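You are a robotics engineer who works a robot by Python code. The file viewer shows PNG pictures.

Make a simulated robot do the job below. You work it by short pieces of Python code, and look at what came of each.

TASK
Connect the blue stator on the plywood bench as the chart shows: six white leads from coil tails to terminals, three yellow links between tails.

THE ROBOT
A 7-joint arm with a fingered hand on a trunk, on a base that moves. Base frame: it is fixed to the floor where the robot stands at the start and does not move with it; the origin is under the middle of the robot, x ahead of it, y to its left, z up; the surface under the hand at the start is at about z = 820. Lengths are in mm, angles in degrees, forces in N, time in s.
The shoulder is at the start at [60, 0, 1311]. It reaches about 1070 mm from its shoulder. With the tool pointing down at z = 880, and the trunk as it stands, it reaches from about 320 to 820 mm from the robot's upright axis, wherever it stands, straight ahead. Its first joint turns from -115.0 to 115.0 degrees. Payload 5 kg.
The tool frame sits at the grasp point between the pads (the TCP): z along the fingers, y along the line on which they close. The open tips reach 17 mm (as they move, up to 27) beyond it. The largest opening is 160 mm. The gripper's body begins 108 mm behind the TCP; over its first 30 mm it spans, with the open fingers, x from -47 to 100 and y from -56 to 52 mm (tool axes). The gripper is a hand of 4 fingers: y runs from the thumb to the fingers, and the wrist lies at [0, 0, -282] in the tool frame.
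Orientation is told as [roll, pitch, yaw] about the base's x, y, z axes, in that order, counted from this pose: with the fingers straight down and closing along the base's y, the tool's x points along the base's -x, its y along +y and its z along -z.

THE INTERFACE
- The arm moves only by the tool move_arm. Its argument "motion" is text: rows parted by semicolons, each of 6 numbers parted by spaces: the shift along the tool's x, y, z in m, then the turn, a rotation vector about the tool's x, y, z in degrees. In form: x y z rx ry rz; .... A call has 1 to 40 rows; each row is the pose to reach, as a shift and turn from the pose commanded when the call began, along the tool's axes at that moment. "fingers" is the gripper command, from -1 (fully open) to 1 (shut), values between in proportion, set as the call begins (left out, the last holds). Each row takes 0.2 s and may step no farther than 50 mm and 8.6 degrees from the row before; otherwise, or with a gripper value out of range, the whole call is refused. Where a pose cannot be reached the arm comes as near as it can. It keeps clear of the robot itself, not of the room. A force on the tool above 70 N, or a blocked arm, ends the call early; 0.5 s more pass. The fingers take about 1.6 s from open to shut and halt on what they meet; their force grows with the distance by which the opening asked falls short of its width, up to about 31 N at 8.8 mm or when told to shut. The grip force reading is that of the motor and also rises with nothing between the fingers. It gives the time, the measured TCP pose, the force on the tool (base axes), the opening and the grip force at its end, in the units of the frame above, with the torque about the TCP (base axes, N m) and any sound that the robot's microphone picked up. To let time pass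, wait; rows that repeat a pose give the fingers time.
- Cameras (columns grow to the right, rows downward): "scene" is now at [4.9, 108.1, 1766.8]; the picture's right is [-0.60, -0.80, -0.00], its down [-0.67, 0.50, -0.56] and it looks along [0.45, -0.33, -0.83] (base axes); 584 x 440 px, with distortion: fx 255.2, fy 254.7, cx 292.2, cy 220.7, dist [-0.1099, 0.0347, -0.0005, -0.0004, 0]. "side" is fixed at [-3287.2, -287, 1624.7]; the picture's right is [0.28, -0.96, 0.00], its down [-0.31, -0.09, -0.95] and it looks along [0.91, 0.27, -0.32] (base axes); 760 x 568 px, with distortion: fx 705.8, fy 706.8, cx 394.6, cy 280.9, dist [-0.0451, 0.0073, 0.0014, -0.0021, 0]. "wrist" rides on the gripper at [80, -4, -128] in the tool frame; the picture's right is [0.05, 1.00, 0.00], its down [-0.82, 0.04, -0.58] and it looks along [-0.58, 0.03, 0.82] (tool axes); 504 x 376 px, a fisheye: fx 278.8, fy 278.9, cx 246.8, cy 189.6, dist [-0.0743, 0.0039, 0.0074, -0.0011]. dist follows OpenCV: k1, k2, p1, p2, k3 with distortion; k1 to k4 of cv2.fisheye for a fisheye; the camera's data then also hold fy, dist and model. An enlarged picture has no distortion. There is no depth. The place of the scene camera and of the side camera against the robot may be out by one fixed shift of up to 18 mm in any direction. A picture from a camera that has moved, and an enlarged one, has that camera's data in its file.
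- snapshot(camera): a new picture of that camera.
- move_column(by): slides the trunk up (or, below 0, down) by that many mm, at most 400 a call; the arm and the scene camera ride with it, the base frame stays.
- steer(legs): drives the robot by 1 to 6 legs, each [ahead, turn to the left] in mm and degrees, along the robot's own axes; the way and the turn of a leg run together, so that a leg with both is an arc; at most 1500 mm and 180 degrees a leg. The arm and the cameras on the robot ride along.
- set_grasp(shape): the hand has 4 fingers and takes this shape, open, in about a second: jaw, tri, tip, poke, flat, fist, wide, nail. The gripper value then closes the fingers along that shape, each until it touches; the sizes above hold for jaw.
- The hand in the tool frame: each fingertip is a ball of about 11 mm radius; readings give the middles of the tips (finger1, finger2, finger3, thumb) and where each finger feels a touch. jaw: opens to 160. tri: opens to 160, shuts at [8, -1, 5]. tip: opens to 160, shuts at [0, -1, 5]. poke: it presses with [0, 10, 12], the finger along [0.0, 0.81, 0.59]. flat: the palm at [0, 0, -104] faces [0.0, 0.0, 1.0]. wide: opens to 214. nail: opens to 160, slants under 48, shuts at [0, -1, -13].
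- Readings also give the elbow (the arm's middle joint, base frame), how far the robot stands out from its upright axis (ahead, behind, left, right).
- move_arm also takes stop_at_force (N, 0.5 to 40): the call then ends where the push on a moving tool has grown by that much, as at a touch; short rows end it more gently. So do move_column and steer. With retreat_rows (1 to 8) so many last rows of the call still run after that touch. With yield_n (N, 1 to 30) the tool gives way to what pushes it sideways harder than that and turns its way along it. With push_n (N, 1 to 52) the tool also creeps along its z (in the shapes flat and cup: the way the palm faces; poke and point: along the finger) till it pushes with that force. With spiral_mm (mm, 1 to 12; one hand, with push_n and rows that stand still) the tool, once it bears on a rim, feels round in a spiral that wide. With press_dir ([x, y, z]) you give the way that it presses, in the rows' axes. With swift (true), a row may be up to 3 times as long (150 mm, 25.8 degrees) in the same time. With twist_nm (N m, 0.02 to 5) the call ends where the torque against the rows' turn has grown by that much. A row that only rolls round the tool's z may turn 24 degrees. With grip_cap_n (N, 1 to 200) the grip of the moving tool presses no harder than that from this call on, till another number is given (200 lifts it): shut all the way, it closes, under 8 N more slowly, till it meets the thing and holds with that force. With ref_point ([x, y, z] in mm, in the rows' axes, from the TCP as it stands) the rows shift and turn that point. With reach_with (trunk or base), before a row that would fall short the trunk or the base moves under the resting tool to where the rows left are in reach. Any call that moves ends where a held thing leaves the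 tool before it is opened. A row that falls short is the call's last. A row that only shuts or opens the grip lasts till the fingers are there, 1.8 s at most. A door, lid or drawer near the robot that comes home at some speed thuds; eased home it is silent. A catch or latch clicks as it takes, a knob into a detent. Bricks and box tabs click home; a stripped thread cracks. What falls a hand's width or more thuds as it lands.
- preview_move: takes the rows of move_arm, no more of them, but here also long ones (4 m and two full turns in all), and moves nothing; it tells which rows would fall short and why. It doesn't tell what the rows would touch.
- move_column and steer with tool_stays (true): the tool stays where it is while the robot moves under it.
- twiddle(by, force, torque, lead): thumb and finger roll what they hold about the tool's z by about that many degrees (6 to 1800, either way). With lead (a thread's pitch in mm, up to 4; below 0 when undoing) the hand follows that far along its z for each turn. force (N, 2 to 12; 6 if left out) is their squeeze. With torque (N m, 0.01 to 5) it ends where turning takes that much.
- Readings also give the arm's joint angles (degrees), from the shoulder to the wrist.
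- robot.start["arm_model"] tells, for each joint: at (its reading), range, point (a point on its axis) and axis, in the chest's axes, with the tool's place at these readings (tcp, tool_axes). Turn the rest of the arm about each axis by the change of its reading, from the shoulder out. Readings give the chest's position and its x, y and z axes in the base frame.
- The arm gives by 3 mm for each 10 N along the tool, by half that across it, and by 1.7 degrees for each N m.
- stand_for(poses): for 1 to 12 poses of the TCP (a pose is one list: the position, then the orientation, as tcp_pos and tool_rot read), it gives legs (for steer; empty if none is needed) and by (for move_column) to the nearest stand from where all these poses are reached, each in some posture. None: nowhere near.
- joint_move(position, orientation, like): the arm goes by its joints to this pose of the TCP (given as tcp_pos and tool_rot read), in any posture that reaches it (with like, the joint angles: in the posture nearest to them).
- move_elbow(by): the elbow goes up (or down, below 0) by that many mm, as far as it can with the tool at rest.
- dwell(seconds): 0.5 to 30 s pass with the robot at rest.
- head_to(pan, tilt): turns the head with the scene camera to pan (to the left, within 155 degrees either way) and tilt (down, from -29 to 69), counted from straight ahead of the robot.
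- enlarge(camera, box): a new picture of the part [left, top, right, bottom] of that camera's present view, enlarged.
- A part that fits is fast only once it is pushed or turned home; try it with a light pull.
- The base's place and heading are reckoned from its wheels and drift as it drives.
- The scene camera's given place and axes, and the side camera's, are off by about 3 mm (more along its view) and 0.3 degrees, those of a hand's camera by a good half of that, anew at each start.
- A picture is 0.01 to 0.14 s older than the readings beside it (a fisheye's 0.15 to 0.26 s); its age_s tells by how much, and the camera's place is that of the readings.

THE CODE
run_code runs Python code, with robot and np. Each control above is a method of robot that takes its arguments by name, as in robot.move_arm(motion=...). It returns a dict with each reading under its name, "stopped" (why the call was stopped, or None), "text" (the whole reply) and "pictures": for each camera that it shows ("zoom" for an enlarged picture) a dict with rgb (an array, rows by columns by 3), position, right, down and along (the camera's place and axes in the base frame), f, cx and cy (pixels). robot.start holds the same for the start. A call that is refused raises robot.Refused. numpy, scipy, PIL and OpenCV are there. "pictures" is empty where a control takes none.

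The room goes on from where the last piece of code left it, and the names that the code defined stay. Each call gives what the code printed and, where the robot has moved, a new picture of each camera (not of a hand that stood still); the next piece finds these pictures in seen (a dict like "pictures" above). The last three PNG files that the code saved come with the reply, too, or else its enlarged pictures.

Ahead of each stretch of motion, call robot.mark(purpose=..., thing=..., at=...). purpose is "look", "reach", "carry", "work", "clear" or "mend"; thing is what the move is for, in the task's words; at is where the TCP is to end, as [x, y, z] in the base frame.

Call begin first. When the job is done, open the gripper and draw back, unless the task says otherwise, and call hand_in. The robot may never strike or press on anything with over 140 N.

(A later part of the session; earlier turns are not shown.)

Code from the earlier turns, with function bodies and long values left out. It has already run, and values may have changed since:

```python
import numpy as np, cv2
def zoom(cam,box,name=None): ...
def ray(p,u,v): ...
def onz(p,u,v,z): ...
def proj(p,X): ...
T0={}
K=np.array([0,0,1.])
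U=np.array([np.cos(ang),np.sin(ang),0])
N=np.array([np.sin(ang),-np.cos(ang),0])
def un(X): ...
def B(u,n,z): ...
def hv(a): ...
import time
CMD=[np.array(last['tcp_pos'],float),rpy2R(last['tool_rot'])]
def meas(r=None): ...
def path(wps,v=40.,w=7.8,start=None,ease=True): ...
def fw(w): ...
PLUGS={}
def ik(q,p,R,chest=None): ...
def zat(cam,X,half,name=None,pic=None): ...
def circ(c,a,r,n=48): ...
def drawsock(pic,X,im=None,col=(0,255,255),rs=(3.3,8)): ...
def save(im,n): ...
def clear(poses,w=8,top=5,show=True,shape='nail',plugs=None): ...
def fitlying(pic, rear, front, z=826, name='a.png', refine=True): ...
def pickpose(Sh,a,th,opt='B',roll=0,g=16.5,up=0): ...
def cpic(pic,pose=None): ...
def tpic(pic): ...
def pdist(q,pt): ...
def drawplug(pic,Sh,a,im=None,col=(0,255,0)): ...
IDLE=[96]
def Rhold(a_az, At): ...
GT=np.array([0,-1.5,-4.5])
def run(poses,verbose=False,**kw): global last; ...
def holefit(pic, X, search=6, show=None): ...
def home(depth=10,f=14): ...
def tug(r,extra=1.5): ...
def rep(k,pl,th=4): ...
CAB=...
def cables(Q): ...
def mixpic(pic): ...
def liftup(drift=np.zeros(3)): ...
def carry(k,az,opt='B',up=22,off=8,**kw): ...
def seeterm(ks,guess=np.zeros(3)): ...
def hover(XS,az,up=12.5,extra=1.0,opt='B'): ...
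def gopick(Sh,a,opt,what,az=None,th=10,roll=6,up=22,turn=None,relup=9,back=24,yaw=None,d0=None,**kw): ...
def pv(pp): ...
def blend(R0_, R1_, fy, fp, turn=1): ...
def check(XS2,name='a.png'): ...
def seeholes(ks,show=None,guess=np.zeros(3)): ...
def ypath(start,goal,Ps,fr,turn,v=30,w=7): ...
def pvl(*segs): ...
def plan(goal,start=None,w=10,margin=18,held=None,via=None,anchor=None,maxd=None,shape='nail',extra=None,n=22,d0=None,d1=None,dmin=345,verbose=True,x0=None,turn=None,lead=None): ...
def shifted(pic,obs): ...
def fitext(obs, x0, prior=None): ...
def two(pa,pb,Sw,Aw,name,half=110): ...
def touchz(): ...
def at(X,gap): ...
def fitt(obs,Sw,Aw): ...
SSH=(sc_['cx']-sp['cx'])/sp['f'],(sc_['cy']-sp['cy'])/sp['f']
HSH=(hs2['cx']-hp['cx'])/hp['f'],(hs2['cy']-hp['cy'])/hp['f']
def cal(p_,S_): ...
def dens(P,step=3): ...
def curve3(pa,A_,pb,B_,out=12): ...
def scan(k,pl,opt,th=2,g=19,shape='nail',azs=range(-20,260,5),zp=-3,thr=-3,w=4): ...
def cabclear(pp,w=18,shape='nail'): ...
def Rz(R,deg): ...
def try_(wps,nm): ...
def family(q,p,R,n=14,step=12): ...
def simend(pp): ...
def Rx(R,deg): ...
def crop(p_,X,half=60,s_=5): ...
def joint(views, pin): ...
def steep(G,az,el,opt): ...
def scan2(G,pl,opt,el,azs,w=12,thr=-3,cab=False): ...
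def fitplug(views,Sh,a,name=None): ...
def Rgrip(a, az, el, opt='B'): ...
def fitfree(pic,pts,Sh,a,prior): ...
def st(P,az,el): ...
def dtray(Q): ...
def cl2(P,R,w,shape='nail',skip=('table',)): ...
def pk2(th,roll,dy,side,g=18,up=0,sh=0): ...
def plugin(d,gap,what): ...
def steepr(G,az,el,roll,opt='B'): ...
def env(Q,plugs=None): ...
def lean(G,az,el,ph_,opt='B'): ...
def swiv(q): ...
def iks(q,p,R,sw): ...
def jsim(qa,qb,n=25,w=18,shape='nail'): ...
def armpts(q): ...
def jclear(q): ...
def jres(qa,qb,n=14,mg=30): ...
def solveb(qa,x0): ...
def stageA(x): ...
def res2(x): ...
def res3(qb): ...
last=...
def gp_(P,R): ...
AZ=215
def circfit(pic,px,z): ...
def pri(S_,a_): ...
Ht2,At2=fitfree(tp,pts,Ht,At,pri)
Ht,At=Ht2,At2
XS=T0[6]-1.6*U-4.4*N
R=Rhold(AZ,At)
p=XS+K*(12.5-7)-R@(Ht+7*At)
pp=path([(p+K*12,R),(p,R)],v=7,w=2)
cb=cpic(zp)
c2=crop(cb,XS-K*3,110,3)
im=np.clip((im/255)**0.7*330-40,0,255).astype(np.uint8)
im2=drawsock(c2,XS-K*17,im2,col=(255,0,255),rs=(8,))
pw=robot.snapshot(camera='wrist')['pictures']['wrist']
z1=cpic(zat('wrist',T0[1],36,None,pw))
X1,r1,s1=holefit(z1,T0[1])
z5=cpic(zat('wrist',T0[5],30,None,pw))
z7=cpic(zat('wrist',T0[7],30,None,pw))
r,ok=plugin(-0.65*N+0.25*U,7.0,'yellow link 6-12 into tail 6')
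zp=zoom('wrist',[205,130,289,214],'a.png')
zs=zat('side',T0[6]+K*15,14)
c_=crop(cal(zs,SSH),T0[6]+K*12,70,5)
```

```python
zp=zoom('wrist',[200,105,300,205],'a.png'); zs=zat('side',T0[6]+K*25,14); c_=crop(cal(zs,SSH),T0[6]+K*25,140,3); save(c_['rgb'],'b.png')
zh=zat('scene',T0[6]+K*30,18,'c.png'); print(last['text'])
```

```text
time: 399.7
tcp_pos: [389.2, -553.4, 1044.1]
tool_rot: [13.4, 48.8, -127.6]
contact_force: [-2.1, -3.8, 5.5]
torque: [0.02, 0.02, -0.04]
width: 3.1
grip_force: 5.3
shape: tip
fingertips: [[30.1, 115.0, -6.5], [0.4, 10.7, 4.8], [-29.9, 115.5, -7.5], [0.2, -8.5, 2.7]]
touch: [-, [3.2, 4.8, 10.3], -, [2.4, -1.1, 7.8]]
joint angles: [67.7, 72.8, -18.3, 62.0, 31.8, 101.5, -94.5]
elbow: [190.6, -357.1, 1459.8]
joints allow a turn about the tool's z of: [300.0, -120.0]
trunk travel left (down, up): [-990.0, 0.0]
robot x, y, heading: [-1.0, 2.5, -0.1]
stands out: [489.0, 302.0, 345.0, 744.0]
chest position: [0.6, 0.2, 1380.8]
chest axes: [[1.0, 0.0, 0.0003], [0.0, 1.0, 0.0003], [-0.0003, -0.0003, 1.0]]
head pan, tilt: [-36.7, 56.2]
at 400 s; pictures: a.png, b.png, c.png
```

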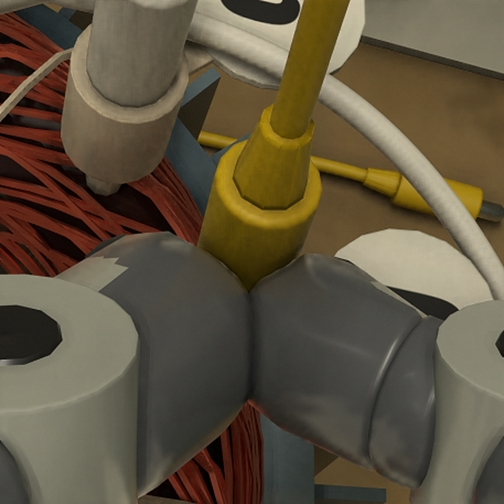

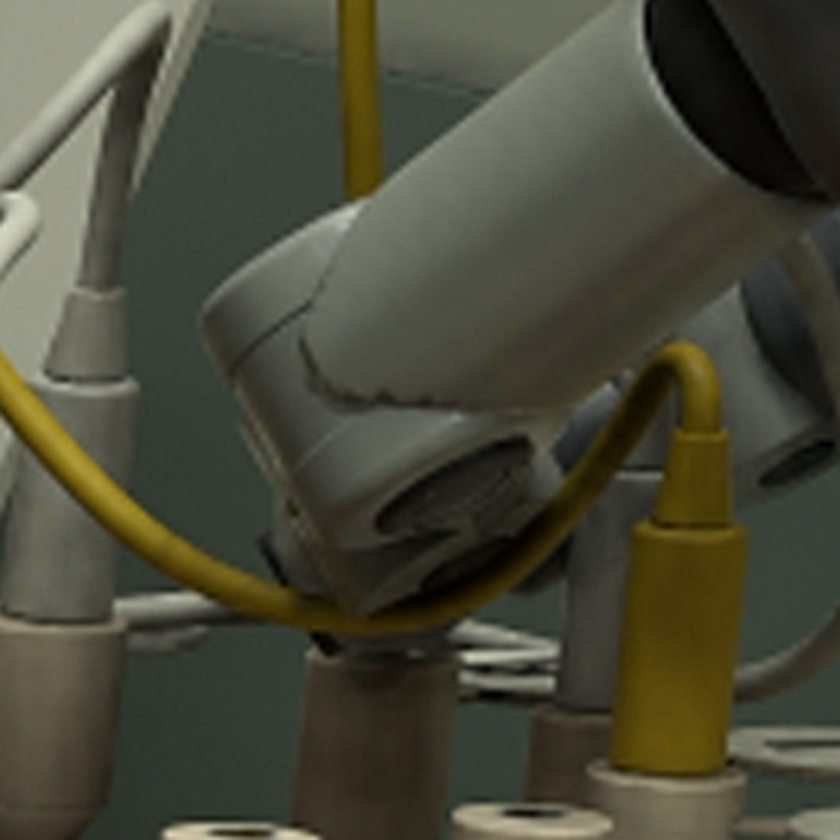

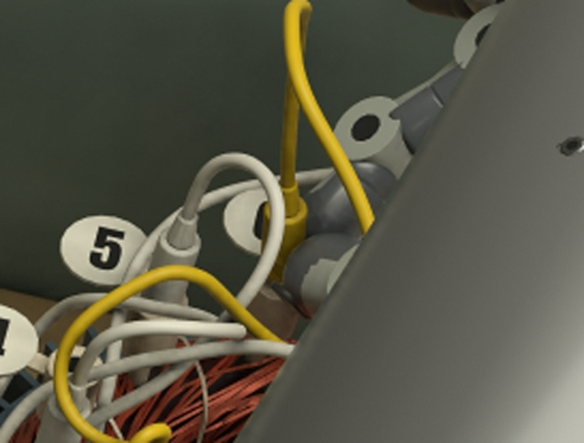

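```python
Pm,Rm=meas(last); zhc=cal(zh,HSH)
off=-1.3*U-4.4*N   # CMD/measured frame minus true frame
pw_=cpic(zp,(Pm,Rm)); pw_['position']=pw_['position']-(off+(-0.9*U-0.5*N))
pts={'rear':[(214,185),(222,152),(321,190),(310,218),(270,231),(228,215)],'cone':[(262,118),(272,139),(292,145),(313,128),(268,106)]}
ch=crop(zhc,T0[6]+K*20,90,4)
def pri(S_,a_):
    q=proj(zhc,S_-25.8*a_)[0]-np.array([286,209]); q2=proj(zhc,S_-36.6*a_)[0]-np.array([290,191])
    e1=[pdist(np.array([proj(pw_,circ(S_-a_*h,a_,6))[np.argmin(proj(pw_,circ(S_-a_*h,a_,6))[:,0]+0.3*proj(pw_,circ(S_-a_*h,a_,6))[:,1])] for h in (0,12,25)]),np.array([199.,240]))/2]
    return list(q/3)+list(q2/3)+e1
S6,a6=fitfree(pw_,pts,T0[6]+K*5,-K,pri); print('pin',un(S6+7*a6-T0[6]),'shoulder',un(S6-T0[6]))
save(drawsock(pw_,T0[6],drawplug(pw_,S6,a6)),'a.png')
im=drawsock(ch,T0[6],drawplug(ch,S6,a6)); im=drawsock(ch,T0[5],im); im=drawplug(ch,T0[5],-K,im); save(np.hstack([ch['rgb'],im]),'b.png')
for t_ in (last['fingertips'][1],last['fingertips'][3],last['touch'][1],last['touch'][3]): print(un(Pm+Rm@np.array(t_)-off+0.9*U+0.5*N-T0[6]))
```

```text
shoulder [  15.1  681.6 1027.3] axis [-18.2   5.4 -98.2] rms 1.3
pin [-0.8  1.2 -4.4] shoulder [0.5 0.8 2.5]
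[-7.  11.1 18.2]
[-11.1  -7.7  16.4]
[-1.7  4.8 15.8]
[-4.9 -0.8 15.9]
at 400 s; pictures: a.png, b.png
```

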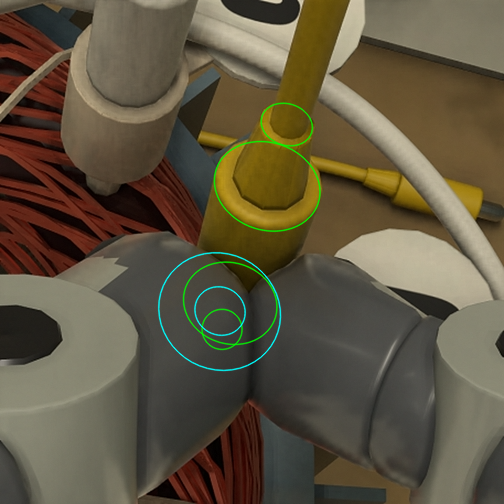

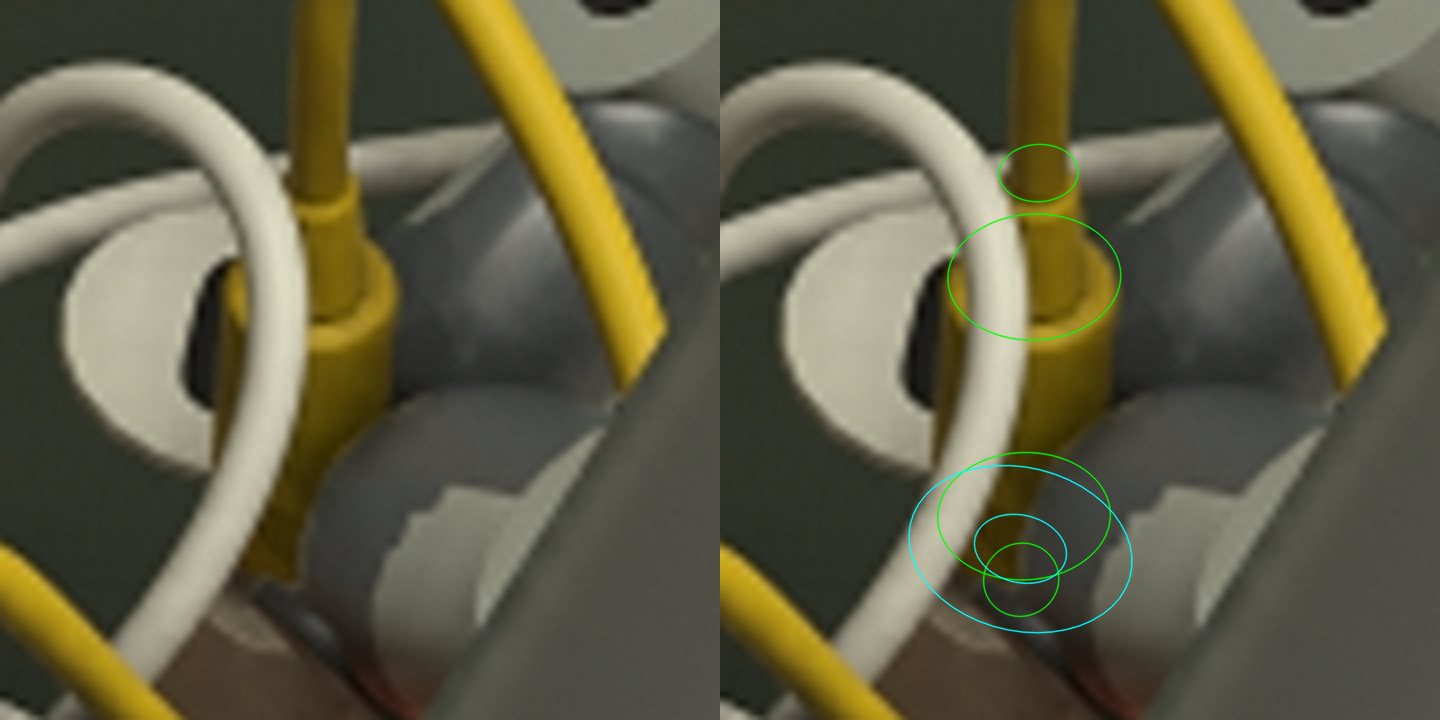

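```python
p0,Rc=CMD[0].copy(),CMD[1]
robot.mark(purpose='mend',thing='yellow plug standing in tail 6',at=[float(x) for x in p0+K*5+U*5])
r=run([(p0+K*0.5-U*1.5,Rc),(p0+K*1.5-U*1.5,Rc),(p0+K*4,Rc),(p0+K*5.5+U*3,Rc),(p0+K*5.5+U*4.5,Rc)],fingers=fw(19)); time.sleep(0.4); print(r['fingertips'])
zp=zoom('wrist',[200,115,300,215],'a.png'); zh=zat('scene',T0[6]+K*30,18); zhc=cal(zh,HSH); ch=crop(zhc,T0[6]+K*20,90,4); save(ch['rgb'],'b.png')
zs=zat('side',T0[6]+K*25,14); c_=crop(cal(zs,SSH),T0[6]+K*18,100,4); save(c_['rgb'],'c.png')
```

```text
t 401.2 un [   7.3  675.2 1048.4] err [-1.   0.1  0.2] rot [-0.  -0.   0.1] F [0.6, -0.5, 0.8] w 21.2 g 0.0 elbow [ -46.  403. 1463.] q [ 67.  72. -18.  63.  32. 101. -94.] 
[[29.8, 125.1, -15.5], [-0.1, 19.9, 7.2], [-29.6, 122.8, -12.7], [0.5, -25.0, 5.0]]
at 401 s; pictures: scene, wrist, side, a.png, b.png, c.png
```

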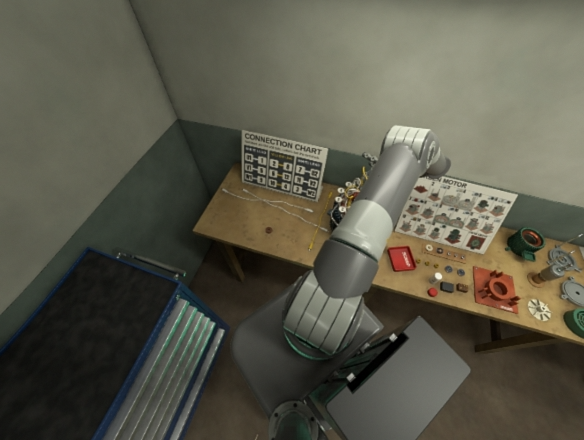

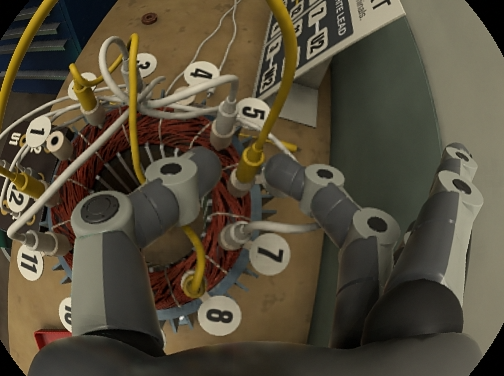

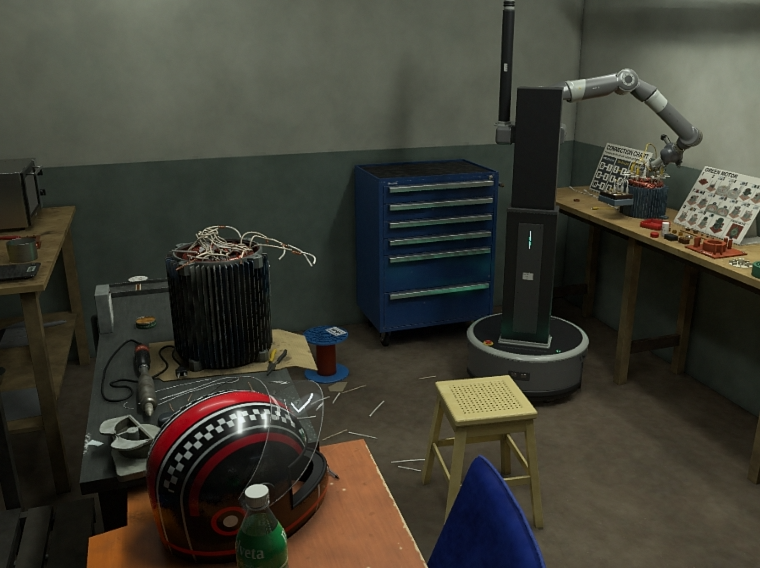

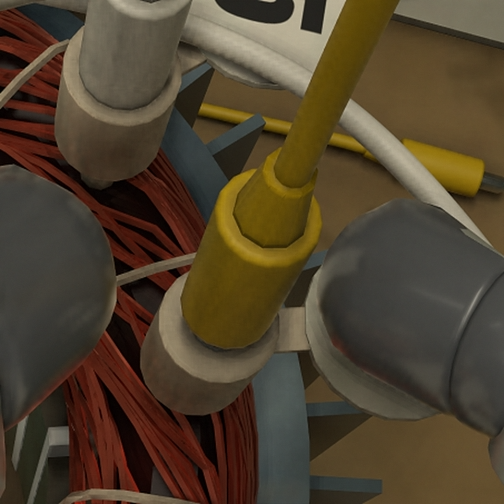

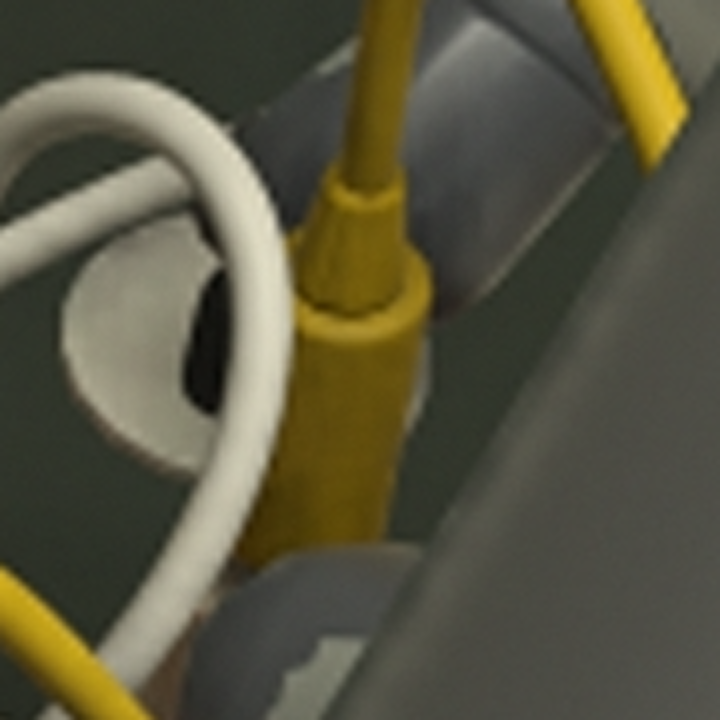

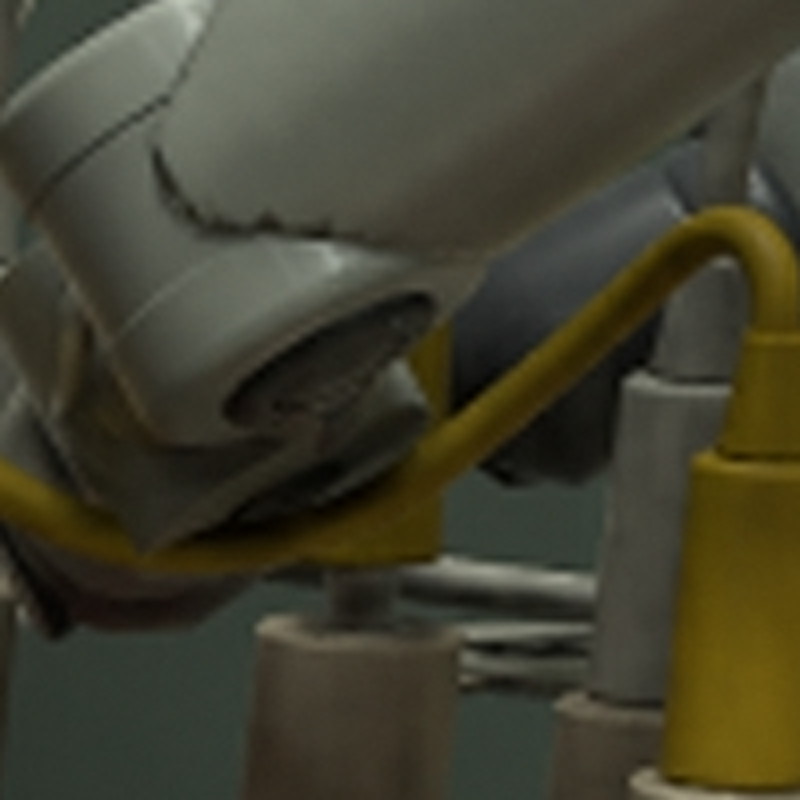

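```python
cb=cpic(zp)
XS=B(*circfit(cb,[(159,310),(168,288),(163,345),(190,372),(225,378),(262,360),(279,325)],T0[6][2])[:2],T0[6][2]); print('socket',un(XS-T0[6]),circfit(cb,[(159,310),(168,288),(163,345),(190,372),(225,378),(262,360),(279,325)],T0[6][2])[2])
pts={'rear':[(217,212),(228,180),(255,167),(321,222),(308,252),(272,263),(232,247)],'front':[(182,305),(192,333),(225,350),(258,341),(272,325)],'cone':[(264,165),(275,189),(297,194),(318,178),(272,153)]}
S6,a6=fitfree(cb,pts,XS+K*5,-K,lambda S_,a_:[(S_[2]-XS[2]-5.5)/0.8]+list(((S_+7*a_-XS)[:2])/0.8)); print('shoulder',un(S6-XS),'pin',un(S6+7*a6-XS))
save(drawsock(cb,XS,drawplug(cb,S6,a6)),'a.png')
St=CMD[1].T@(S6-CMD[0]); at_=CMD[1].T@a6; GP2=np.array([0,0.3,4.6]); print('tool',St,at_,'closest',St+at_*((GP2-St)@at_)-GP2,'g',-(GP2-St)@at_)
```

```text
socket [-0.9 -4.8  0. ] 7.867604327751642
shoulder [  14.4  676.3 1029.9] axis [ -8.8   2.2 -99.6] rms 0.9
shoulder [0.7 0.3 5.1] pin [ 0.1  0.4 -1.9]
tool [-10.1  -0.8  16.4] [-0.8 -0.1  0.6] closest [2.1 1.  3.2] g 15.108581768663456
at 401 s; pictures: a.png
```

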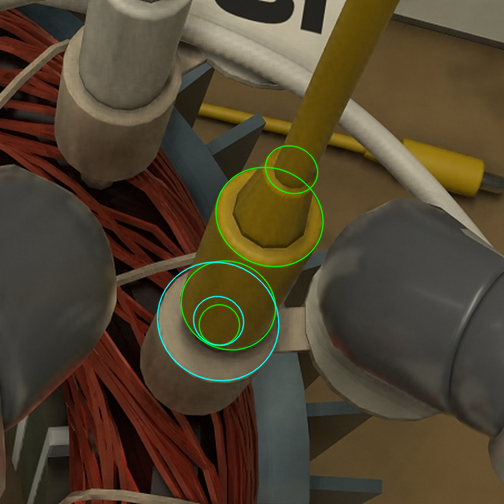

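```python
Rc=CMD[1]; G6=S6-a6*20; GP2=np.array([-0.2,0.3,4.2]); p=G6-Rc@GP2; p0=CMD[0].copy(); print(un(p-p0))
r=run([(p0+(p-p0)*0.5,Rc),(p,Rc),(p,Rc)])
r=run([(p,Rc)]*2,fingers=1,grip_cap_n=14); time.sleep(0.2); print(r['fingertips'])
zp=zoom('wrist',[205,130,289,214],'a.png'); zs=zat('side',T0[6]+K*25,14); c_=crop(cal(zs,SSH),T0[6]+K*18,100,4); save(c_['rgb'],'c.png')
```

```text
[4.7 0.4 4.4]
t 401.9 un [  13.9  675.5 1052.5] err [ 0.9  0.1 -0.1] rot [-0.  -0.   0.1] F [-0.5, -0.3, 0.8] w 18.6 g 0.2 elbow [ -40.  403. 1470.] q [ 67.  71. -18.  64.  32. 101. -94.] 
t 403.4 un [  13.8  675.5 1052.1] err [ 0.8  0.  -0.5] rot [ 0.1 -0.2  0. ] F [-1.1, 0.7, 0.1] w 5.9 g 13.7 elbow [ -38.  404. 1468.] q [ 67.  71. -18.  64.  32. 101. -94.] 
    ['mean force: [-0.28, 0.02, 0.09]', 'touch: [-, [-0.1, 7.3, 5.6], -, [-0.7, -4.5, 5.2]]']
[[30.3, 107.8, -2.6], [-0.3, 15.1, 5.6], [-30.0, 108.6, -2.2], [0.3, -15.2, 4.1]]
at 403 s; pictures: scene, wrist, side, a.png, c.png
```

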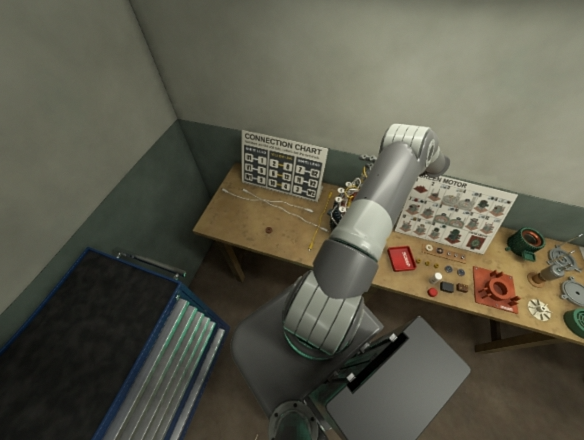

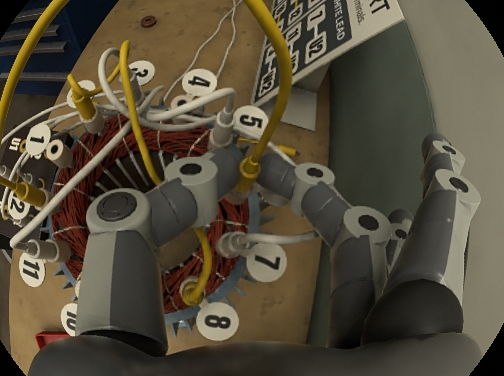

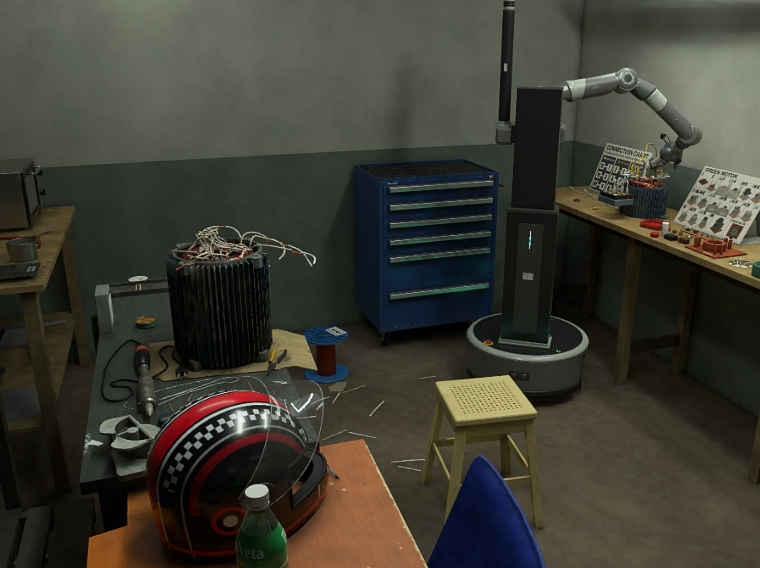

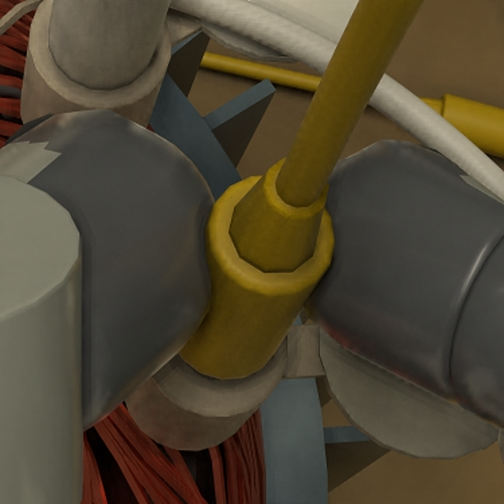

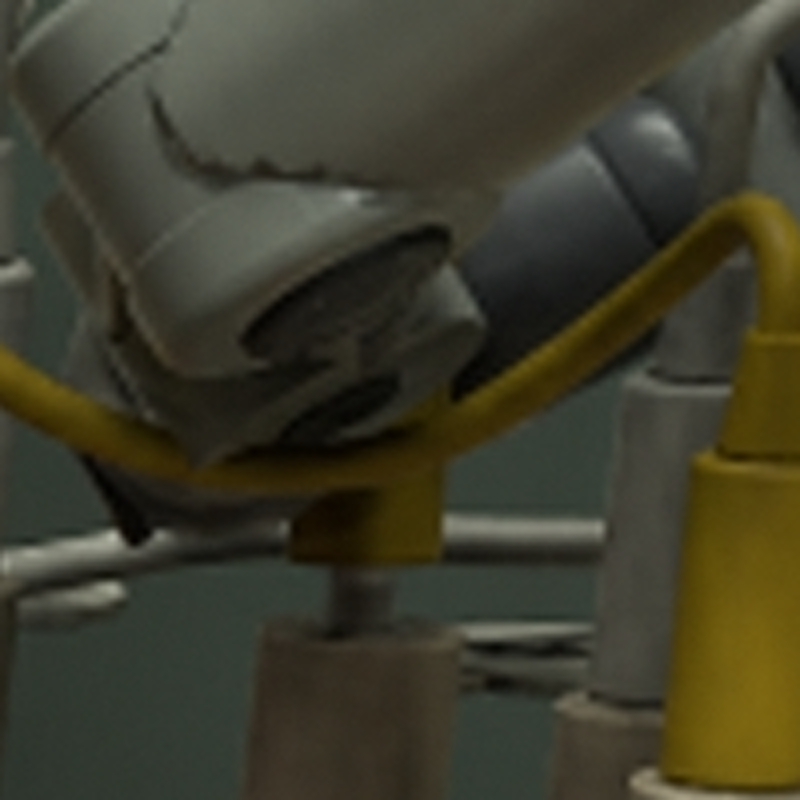

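```python
p0,Rc=CMD[0].copy(),CMD[1]; d=-2.3*U+0.3*N
robot.mark(purpose='work',thing='yellow link 6-12 into tail 6',at=[float(x) for x in p0+d-K*5.3])
r=run([(p0+d*0.5,Rc),(p0+d,Rc),(p0+d-K*0.4,Rc)],fingers=1,grip_cap_n=20)
r=home(10.5,f=14); ok='snap' in r['text']
if ok: r=tug(r)
time.sleep(0.2); print(ok,r['fingertips'])
zp=zoom('wrist',[205,130,289,214],'a.png'); zs=zat('side',T0[6]+K*25,14); c_=crop(cal(zs,SSH),T0[6]+K*18,100,4); save(c_['rgb'],'c.png')
```

```text
t 404.2 un [  11.8  674.8 1053. ] err [ 1.1 -1.   0.8] rot [ 0.1 -0.2  0. ] F [-0.9, 2.0, 1.0] w 5.6 g 19.3 elbow [ -42.  403. 1466.] q [ 67.  72. -18.  63.  32. 101. -94.] 
    ['touch: [-, [-0.2, 7.2, 4.2], -, [-1.4, -4.7, 4.9]]']
t 406.5 un [  11.2  675.4 1046. ] err [ 0.5 -0.4  4.3] rot [ 0.1 -0.4 -0. ] F [0.1, 2.0, 8.9] w 6.2 g 20.1 elbow [ -45.  403. 1461.] q [ 67.  72. -18.  63.  32. 101. -94.] 
    ['touch: [-, [-0.1, 6.6, 4.1], -, [-0.5, -5.2, 4.4]]', 'heard: snap']
went [  0.    0.  -10.5]
t 407.3 un [   9.9  676.2 1046.3] err [-0.9  0.5 -0.1] rot [ 0.1 -0.1 -0.1] F [-0.6, 1.7, -0.2] w 5.6 g 20.0 elbow [ -42.  401. 1462.] q [ 67.  72. -18.  63.  32. 101. -94.] 
    ['mean force: [0.38, 1.06, 0.43]', 'touch: [-, [-0.7, 8.1, 3.7], -, [-1.3, -5.1, 4.3]]']
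True [[29.8, 93.2, 4.7], [0.0, 14.7, 5.3], [-30.1, 98.4, 3.6], [-0.4, -14.3, 4.1]]
at 407 s; pictures: scene, wrist, side, a.png, c.png
```

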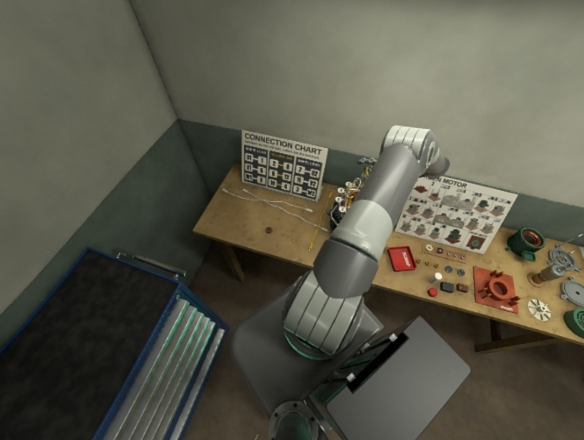

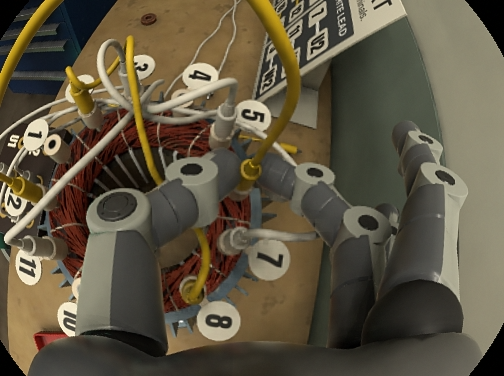

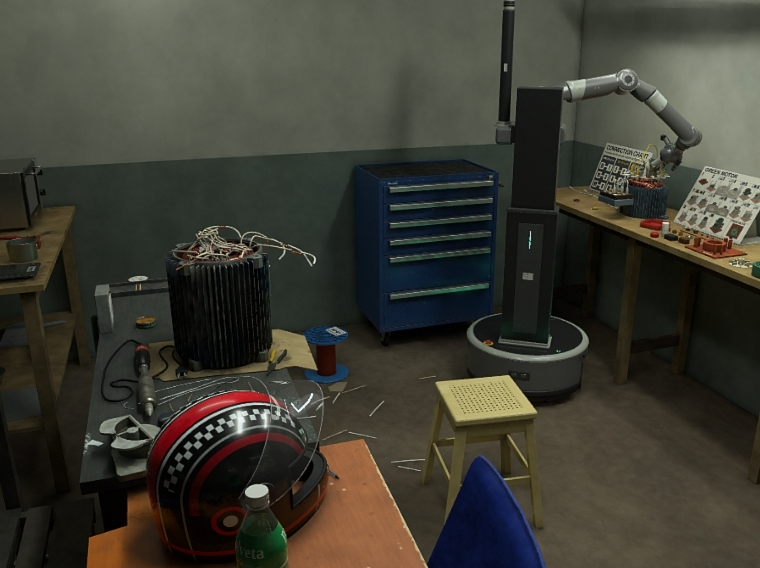

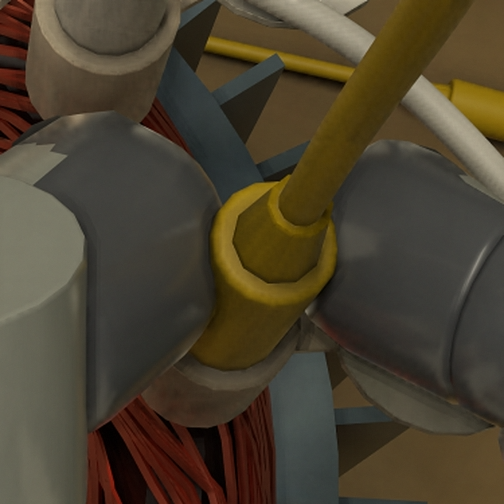

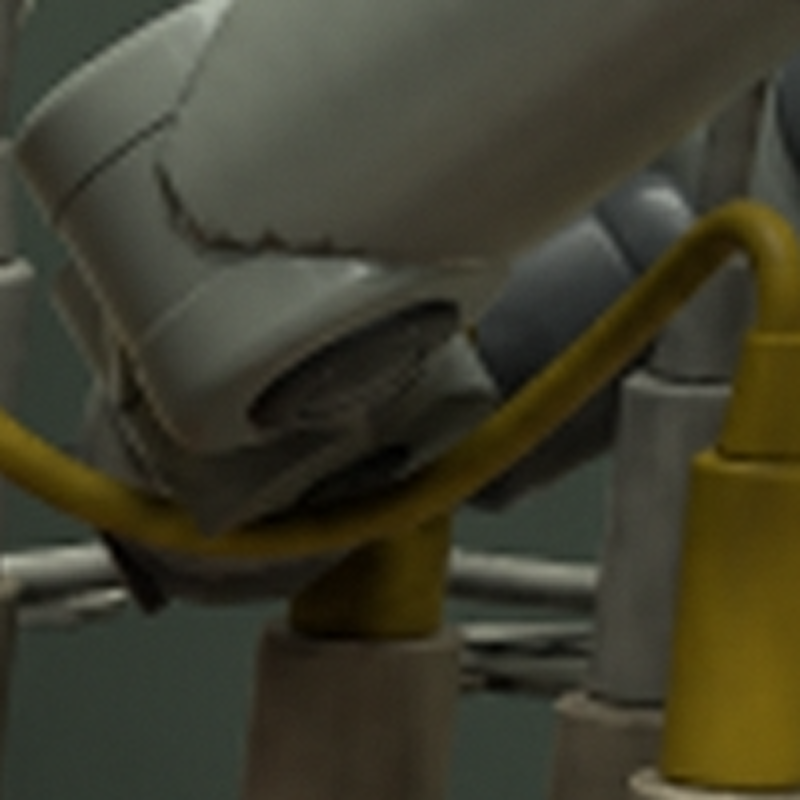

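```python
p0,Rc=CMD[0].copy(),CMD[1]
r=run([(p0+K*x,Rc) for x in (1.3,2.2,2.2,2.2)]); PLUGS.add(6) if isinstance(PLUGS,set) else None
print(PLUGS); time.sleep(0.2)
zs=zat('side',T0[6]+K*25,14); c_=crop(cal(zs,SSH),T0[6]+K*18,100,4); save(c_['rgb'],'c.png')
zh=zat('scene',B(380,560,830),62,'a.png'); zs2=zat('side',B(0,600,1080),36,'b.png')
```

```text
t 408.2 un [  11.5  675.6 1047.5] err [ 0.8 -0.2 -1.1] rot [ 0.2 -0.1 -0. ] F [0.9, 1.9, -1.2] w 5.6 g 20.4 elbow [ -44.  401. 1465.] q [ 67.  72. -18.  63.  32. 101. -94.] 
    ['mean force: [0.46, 1.53, -1.77]', 'touch: [-, [0.5, 6.5, 3.7], -, [-0.9, -5.8, 5.1]]']
{'U2': 1, 7: 1, 'V2': 1, 11: 1, 'W2': 1, 3: 1, 'V1': 1, 5: 1, 2: 1, 8: 1, 12: 1}
at 408 s; pictures: scene, wrist, side, c.png, a.png, b.png
```

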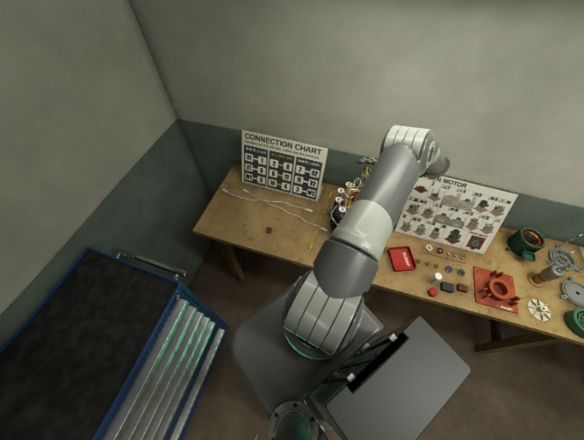

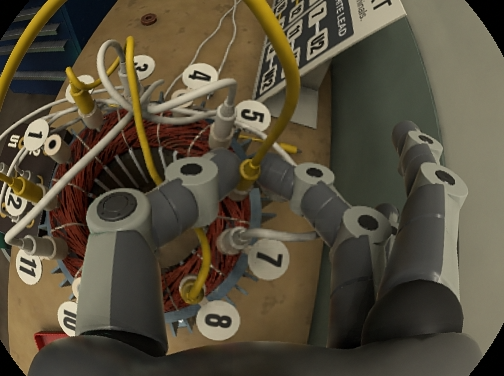

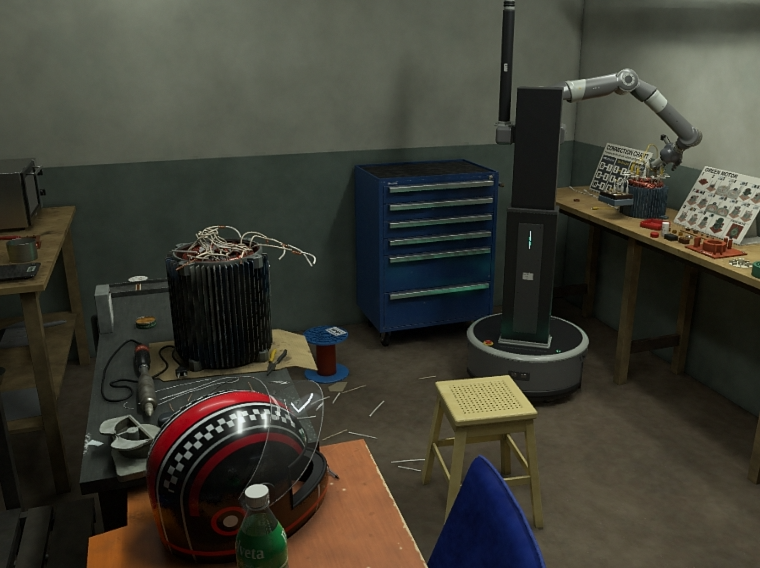

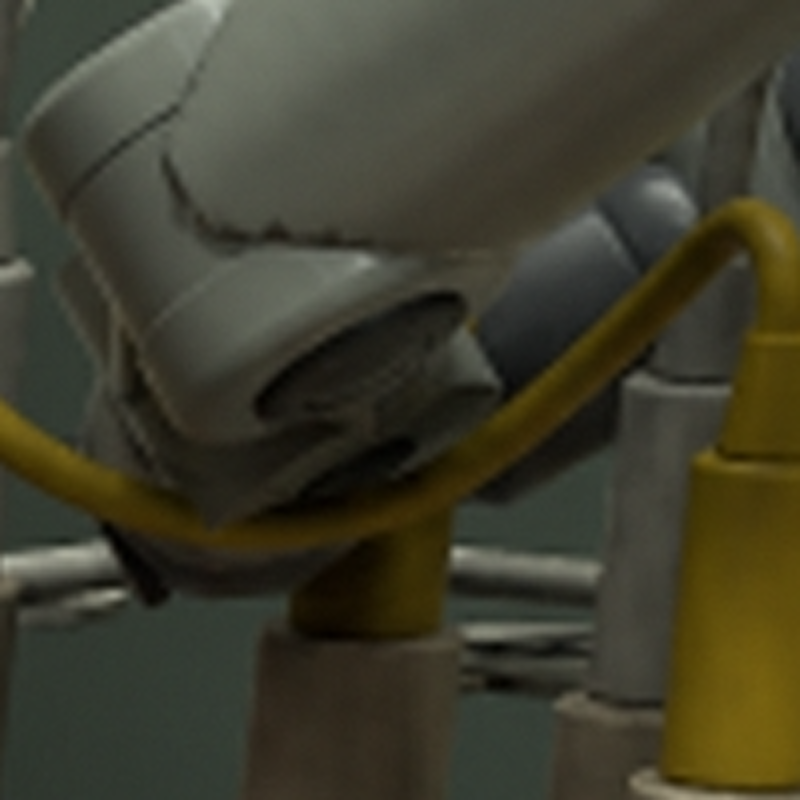

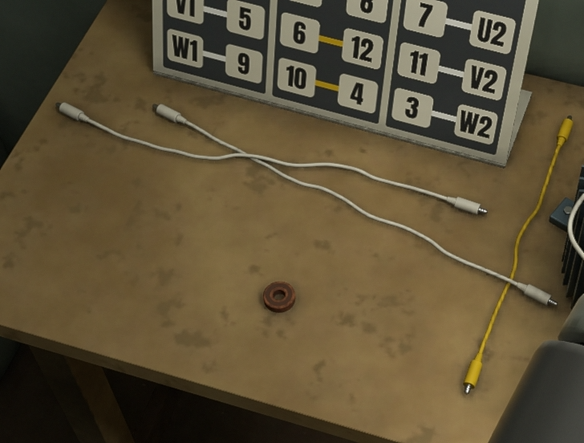

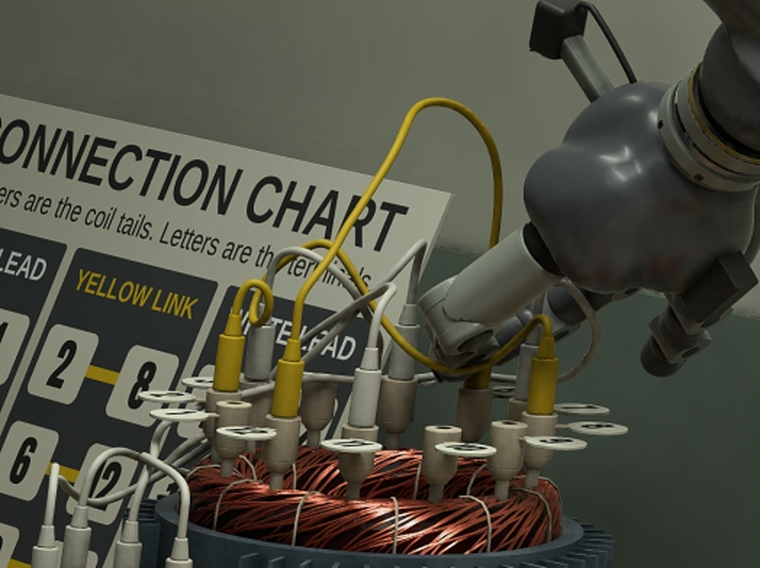

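```python
PLUGS[6]=1
z2c=cal(zs2,SSH); px=[(293,340),(305,290),(335,245),(370,195),(400,135),(425,102),(455,104),(485,135),(497,180),(495,245),(483,320)]
us=[-24,-20,-8,5,20,28,32,32,27,20,14.6]; Cc=[]
for q,u_ in zip(px,us):
    o,d=ray(z2c,*q); X=o+d*(u_-o@U)/(d@U); Cc.append(un(X))
CAB['Y12']=np.array(Cc); print(np.round(Cc).tolist())
pw=robot.snapshot(camera='wrist')['pictures']['wrist']; im=pw['rgb'].copy()
for k,c in CAB.items():
    q=proj(pw,np.array([B(*x) for x in np.array(c)])); cv2.polylines(im,[np.round(q).astype(np.int32)],False,(255,0,255) if k=='Y12' else (0,255,255),1)
save(cv2.resize(im,None,fx=1.6,fy=1.6),'a.png')
zhc=cal(zh,HSH)
S6_,a6_=fitlying(zhc,(456,203),(479,209),name=None,refine=False); S5_,a5_=fitlying(zhc,(527,289),(549,300),name=None,refine=False)
IDLE[0]=125
for nm_,S_,a_ in (('#6',S6_,hv(208)),('#5',S5_,hv(206))):
    for opt in 'AB':
        for th in (5,10,20,30): print(nm_,opt,th,cl2(*pickpose(S_,a_,th,opt,6,g=19),18))
```

```text
[[-24.0, 542.0, 1061.0], [-20.0, 548.0, 1083.0], [-8.0, 572.0, 1101.0], [5.0, 598.0, 1122.0], [20.0, 623.0, 1146.0], [28.0, 642.0, 1160.0], [32.0, 662.0, 1158.0], [32.0, 681.0, 1142.0], [27.0, 687.0, 1121.0], [20.0, 685.0, 1092.0], [15.0, 679.0, 1057.0]]
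shoulder [201.8 629.3 826. ] dir 215.3
shoulder [104.9 543.6 826. ] dir 201.9
#6 A 5 [(-4.4, 'chart', 'th'), (16.5, 'stator', 'cam'), (33.6, 'labels', 'cam')]
#6 A 10 [(-5.0, 'chart', 'th'), (31.9, 'stator', 'cam'), (37.6, 'labels', 'cam')]
#6 A 20 [(-6.4, 'chart', 'th'), (58.4, 'labels', 'cam'), (60.0, 'stator', 'cam')]
#6 A 30 [(-8.1, 'chart', 'th'), (85.7, 'stator', 'cam'), (86.6, 'labels', 'cam')]
#6 B 5 [(-11.5, 'chart', 'idle'), (76.5, 'stator', 'palm'), (87.5, 'labels', 'box')]
#6 B 10 [(-11.2, 'chart', 'idle'), (87.2, 'stator', 'box'), (89.2, 'wall', 'idle')]
#6 B 20 [(-14.0, 'chart', 'idle'), (88.5, 'wall', 'idle'), (102.7, 'stator', 'idle')]
#6 B 30 [(-14.0, 'chart', 'idle'), (88.0, 'wall', 'idle'), (107.6, 'stator', 'f2')]
#5 A 5 [(-32.1, 'stator', 'cam'), (-22.6, 'coil', 'cam'), (2.2, 'labels', 'wrist')]
#5 A 10 [(-26.2, 'stator', 'cam'), (-22.5, 'coil', 'cam'), (-5.5, 'tails', 'cam')]
#5 A 20 [(-13.3, 'stator', 'cam'), (-5.2, 'coil', 'cam'), (7.9, 'tails', 'cam')]
#5 A 30 [(-2.7, 'stator', 'cam'), (6.5, 'labels', 'cam'), (19.0, 'coil', 'cam')]
#5 B 5 [(-33.2, 'stator', 'idle'), (13.0, 'coil', 'palm'), (27.0, 'labels', 'wrist')]
#5 B 10 [(-30.0, 'stator', 'idle'), (22.3, 'coil', 'palm'), (35.4, 'labels', 'palm')]
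#5 B 20 [(-24.1, 'stator', 'idle'), (42.3, 'coil', 'palm'), (46.8, 'labels', 'palm')]
#5 B 30 [(-19.0, 'stator', 'idle'), (52.0, 'chart', 'idle'), (60.4, 'coil', 'idle')]
at 408 s; pictures: a.png
```

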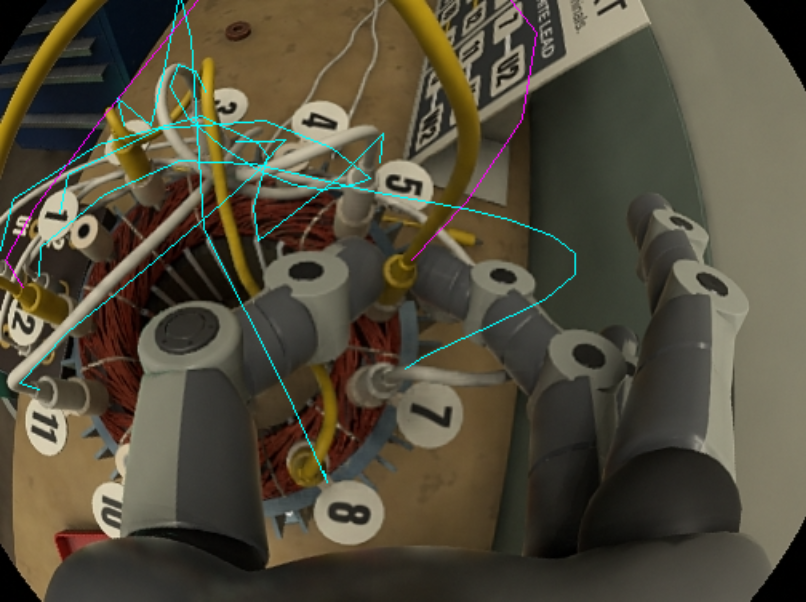

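```python
print(un(onz(zhc,507,166,820)),un(onz(zhc,153,72,820)),GT)
S6_=B(201.5,627,826); a6_=hv(208)
for roll in (3,4,6):
    for yaw in (208,215,222): print(roll,yaw,cl2(*pickpose(S6_,hv(yaw),8,'A',roll,g=19),16,skip=()))
p0,Rc=CMD[0].copy(),CMD[1]; n_=-K*0.8
rel=[(p0+n_,Rc),(p0+n_,Rc),(p0+n_+K*1.5,Rc),(p0+hv(215)*4+K*9,Rc),(p0+hv(215)*12+K*24,Rc),(p0+hv(215)*24+K*46,Rc)]
pg=pickpose(S6_,hv(210),8,'A',4,g=18.5,up=24)
wp=plan(pg,start=rel[-1],w=18,extra=cables,d0=K+hv(215)*0.6,d1=-K,turn=-1,margin=24,lead=0.0)
pp=path(wp,start=rel[-1],v=38,w=8.0); print(len(pp)); c=clear(pp,18); print(cabclear(pp,18)); print(pvl(rel,pp))
print([round(clear([x],160,show=False)) for x in pp]); print(cabclear(pp,160))
q=np.array(last['joint angles'])
for i,(p_,R_) in enumerate(rel+pp):
    q,e=ik(q,p_,R_)
    if i%4==3: print(un(p_).round(),q.round())
print(q.round())
```

```text
[189.8 698.1 820. ] [610.9 702.5 820. ] [ 0.  -1.5 -4.5]
3 208 [(1.5, 'chart', 'th'), (1.9, 'table', 'th'), (25.2, 'stator', 'cam')]
3 215 [(1.9, 'table', 'th'), (4.0, 'chart', 'th'), (27.0, 'stator', 'cam')]
3 222 [(1.9, 'table', 'th'), (7.4, 'chart', 'th'), (29.8, 'stator', 'cam')]
4 208 [(0.4, 'chart', 'th'), (1.5, 'table', 'th'), (25.2, 'stator', 'cam')]
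4 215 [(1.5, 'table', 'th'), (2.9, 'chart', 'th'), (27.3, 'stator', 'cam')]
4 222 [(1.5, 'table', 'th'), (6.3, 'chart', 'th'), (30.6, 'stator', 'cam')]
6 208 [(-1.8, 'chart', 'th'), (0.8, 'table', 'th'), (25.1, 'stator', 'cam')]
6 215 [(0.7, 'chart', 'th'), (0.8, 'table', 'th'), (28.1, 'stator', 'cam')]
6 222 [(0.8, 'table', 'th'), (4.2, 'chart', 'th'), (32.2, 'stator', 'cam')]
cost 94.1 mid [[-11.0, 628.0, 1171.0], [87.0, 579.0, 1144.0], [181.0, 589.0, 1018.0]]
27
clear: chart-th 8@26, labels-cam 20@25, table-th 25@26, plug2-idle 31@18, stator-cam 33@26
6f2 26f2 25th 24th 25th 25th 25th 27th 30f2 26f2 27f2 32f2 32f2 25f2 24f2 26id 30id 25id 29id 38id 25id 20id 41id 59ca 44ca 34ca 30ca
every row is in reach
[24, 40, 55, 71, 86, 91, 96, 101, 107, 113, 112, 97, 87, 75, 66, 53, 41, 37, 31, 26, 25, 31, 9, -12, -14, -12, -8]
-5th 7th 12th 21th 33th 46th 52th 54th 59th 67th 57f2 44f2 34f2 29f2 33f2 26id 29f2 25id 29id 38id 25id 20id 41id 59ca 44ca 34ca 30ca
[   7.  676. 1058.] [ 67.  71. -18.  63.  31. 101. -94.]
[ -25.  670. 1119.] [ 66.  60. -22.  76.  38.  96. -89.]
[ -20.  638. 1165.] [ 52.  41. -33. 108.  63.  71. -71.]
[  28.  600. 1172.] [ 27.  29. -42. 127.  88.  38. -42.]
[  94.  578. 1139.] [  5.  34. -46. 126.  73.  13.  30.]
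[ 156.  579. 1068.] [-14.  65. -63. 111.  53.  44.  86.]
[197. 602. 968.] [ -7.  83. -63.  89.  48.  66. 120.]
[218. 625. 856.] [  4.  97. -62.  68.  54.  75. 149.]
[  5.  98. -62.  66.  55.  75. 151.]
at 408 s; pictures: scene, wrist, side
```

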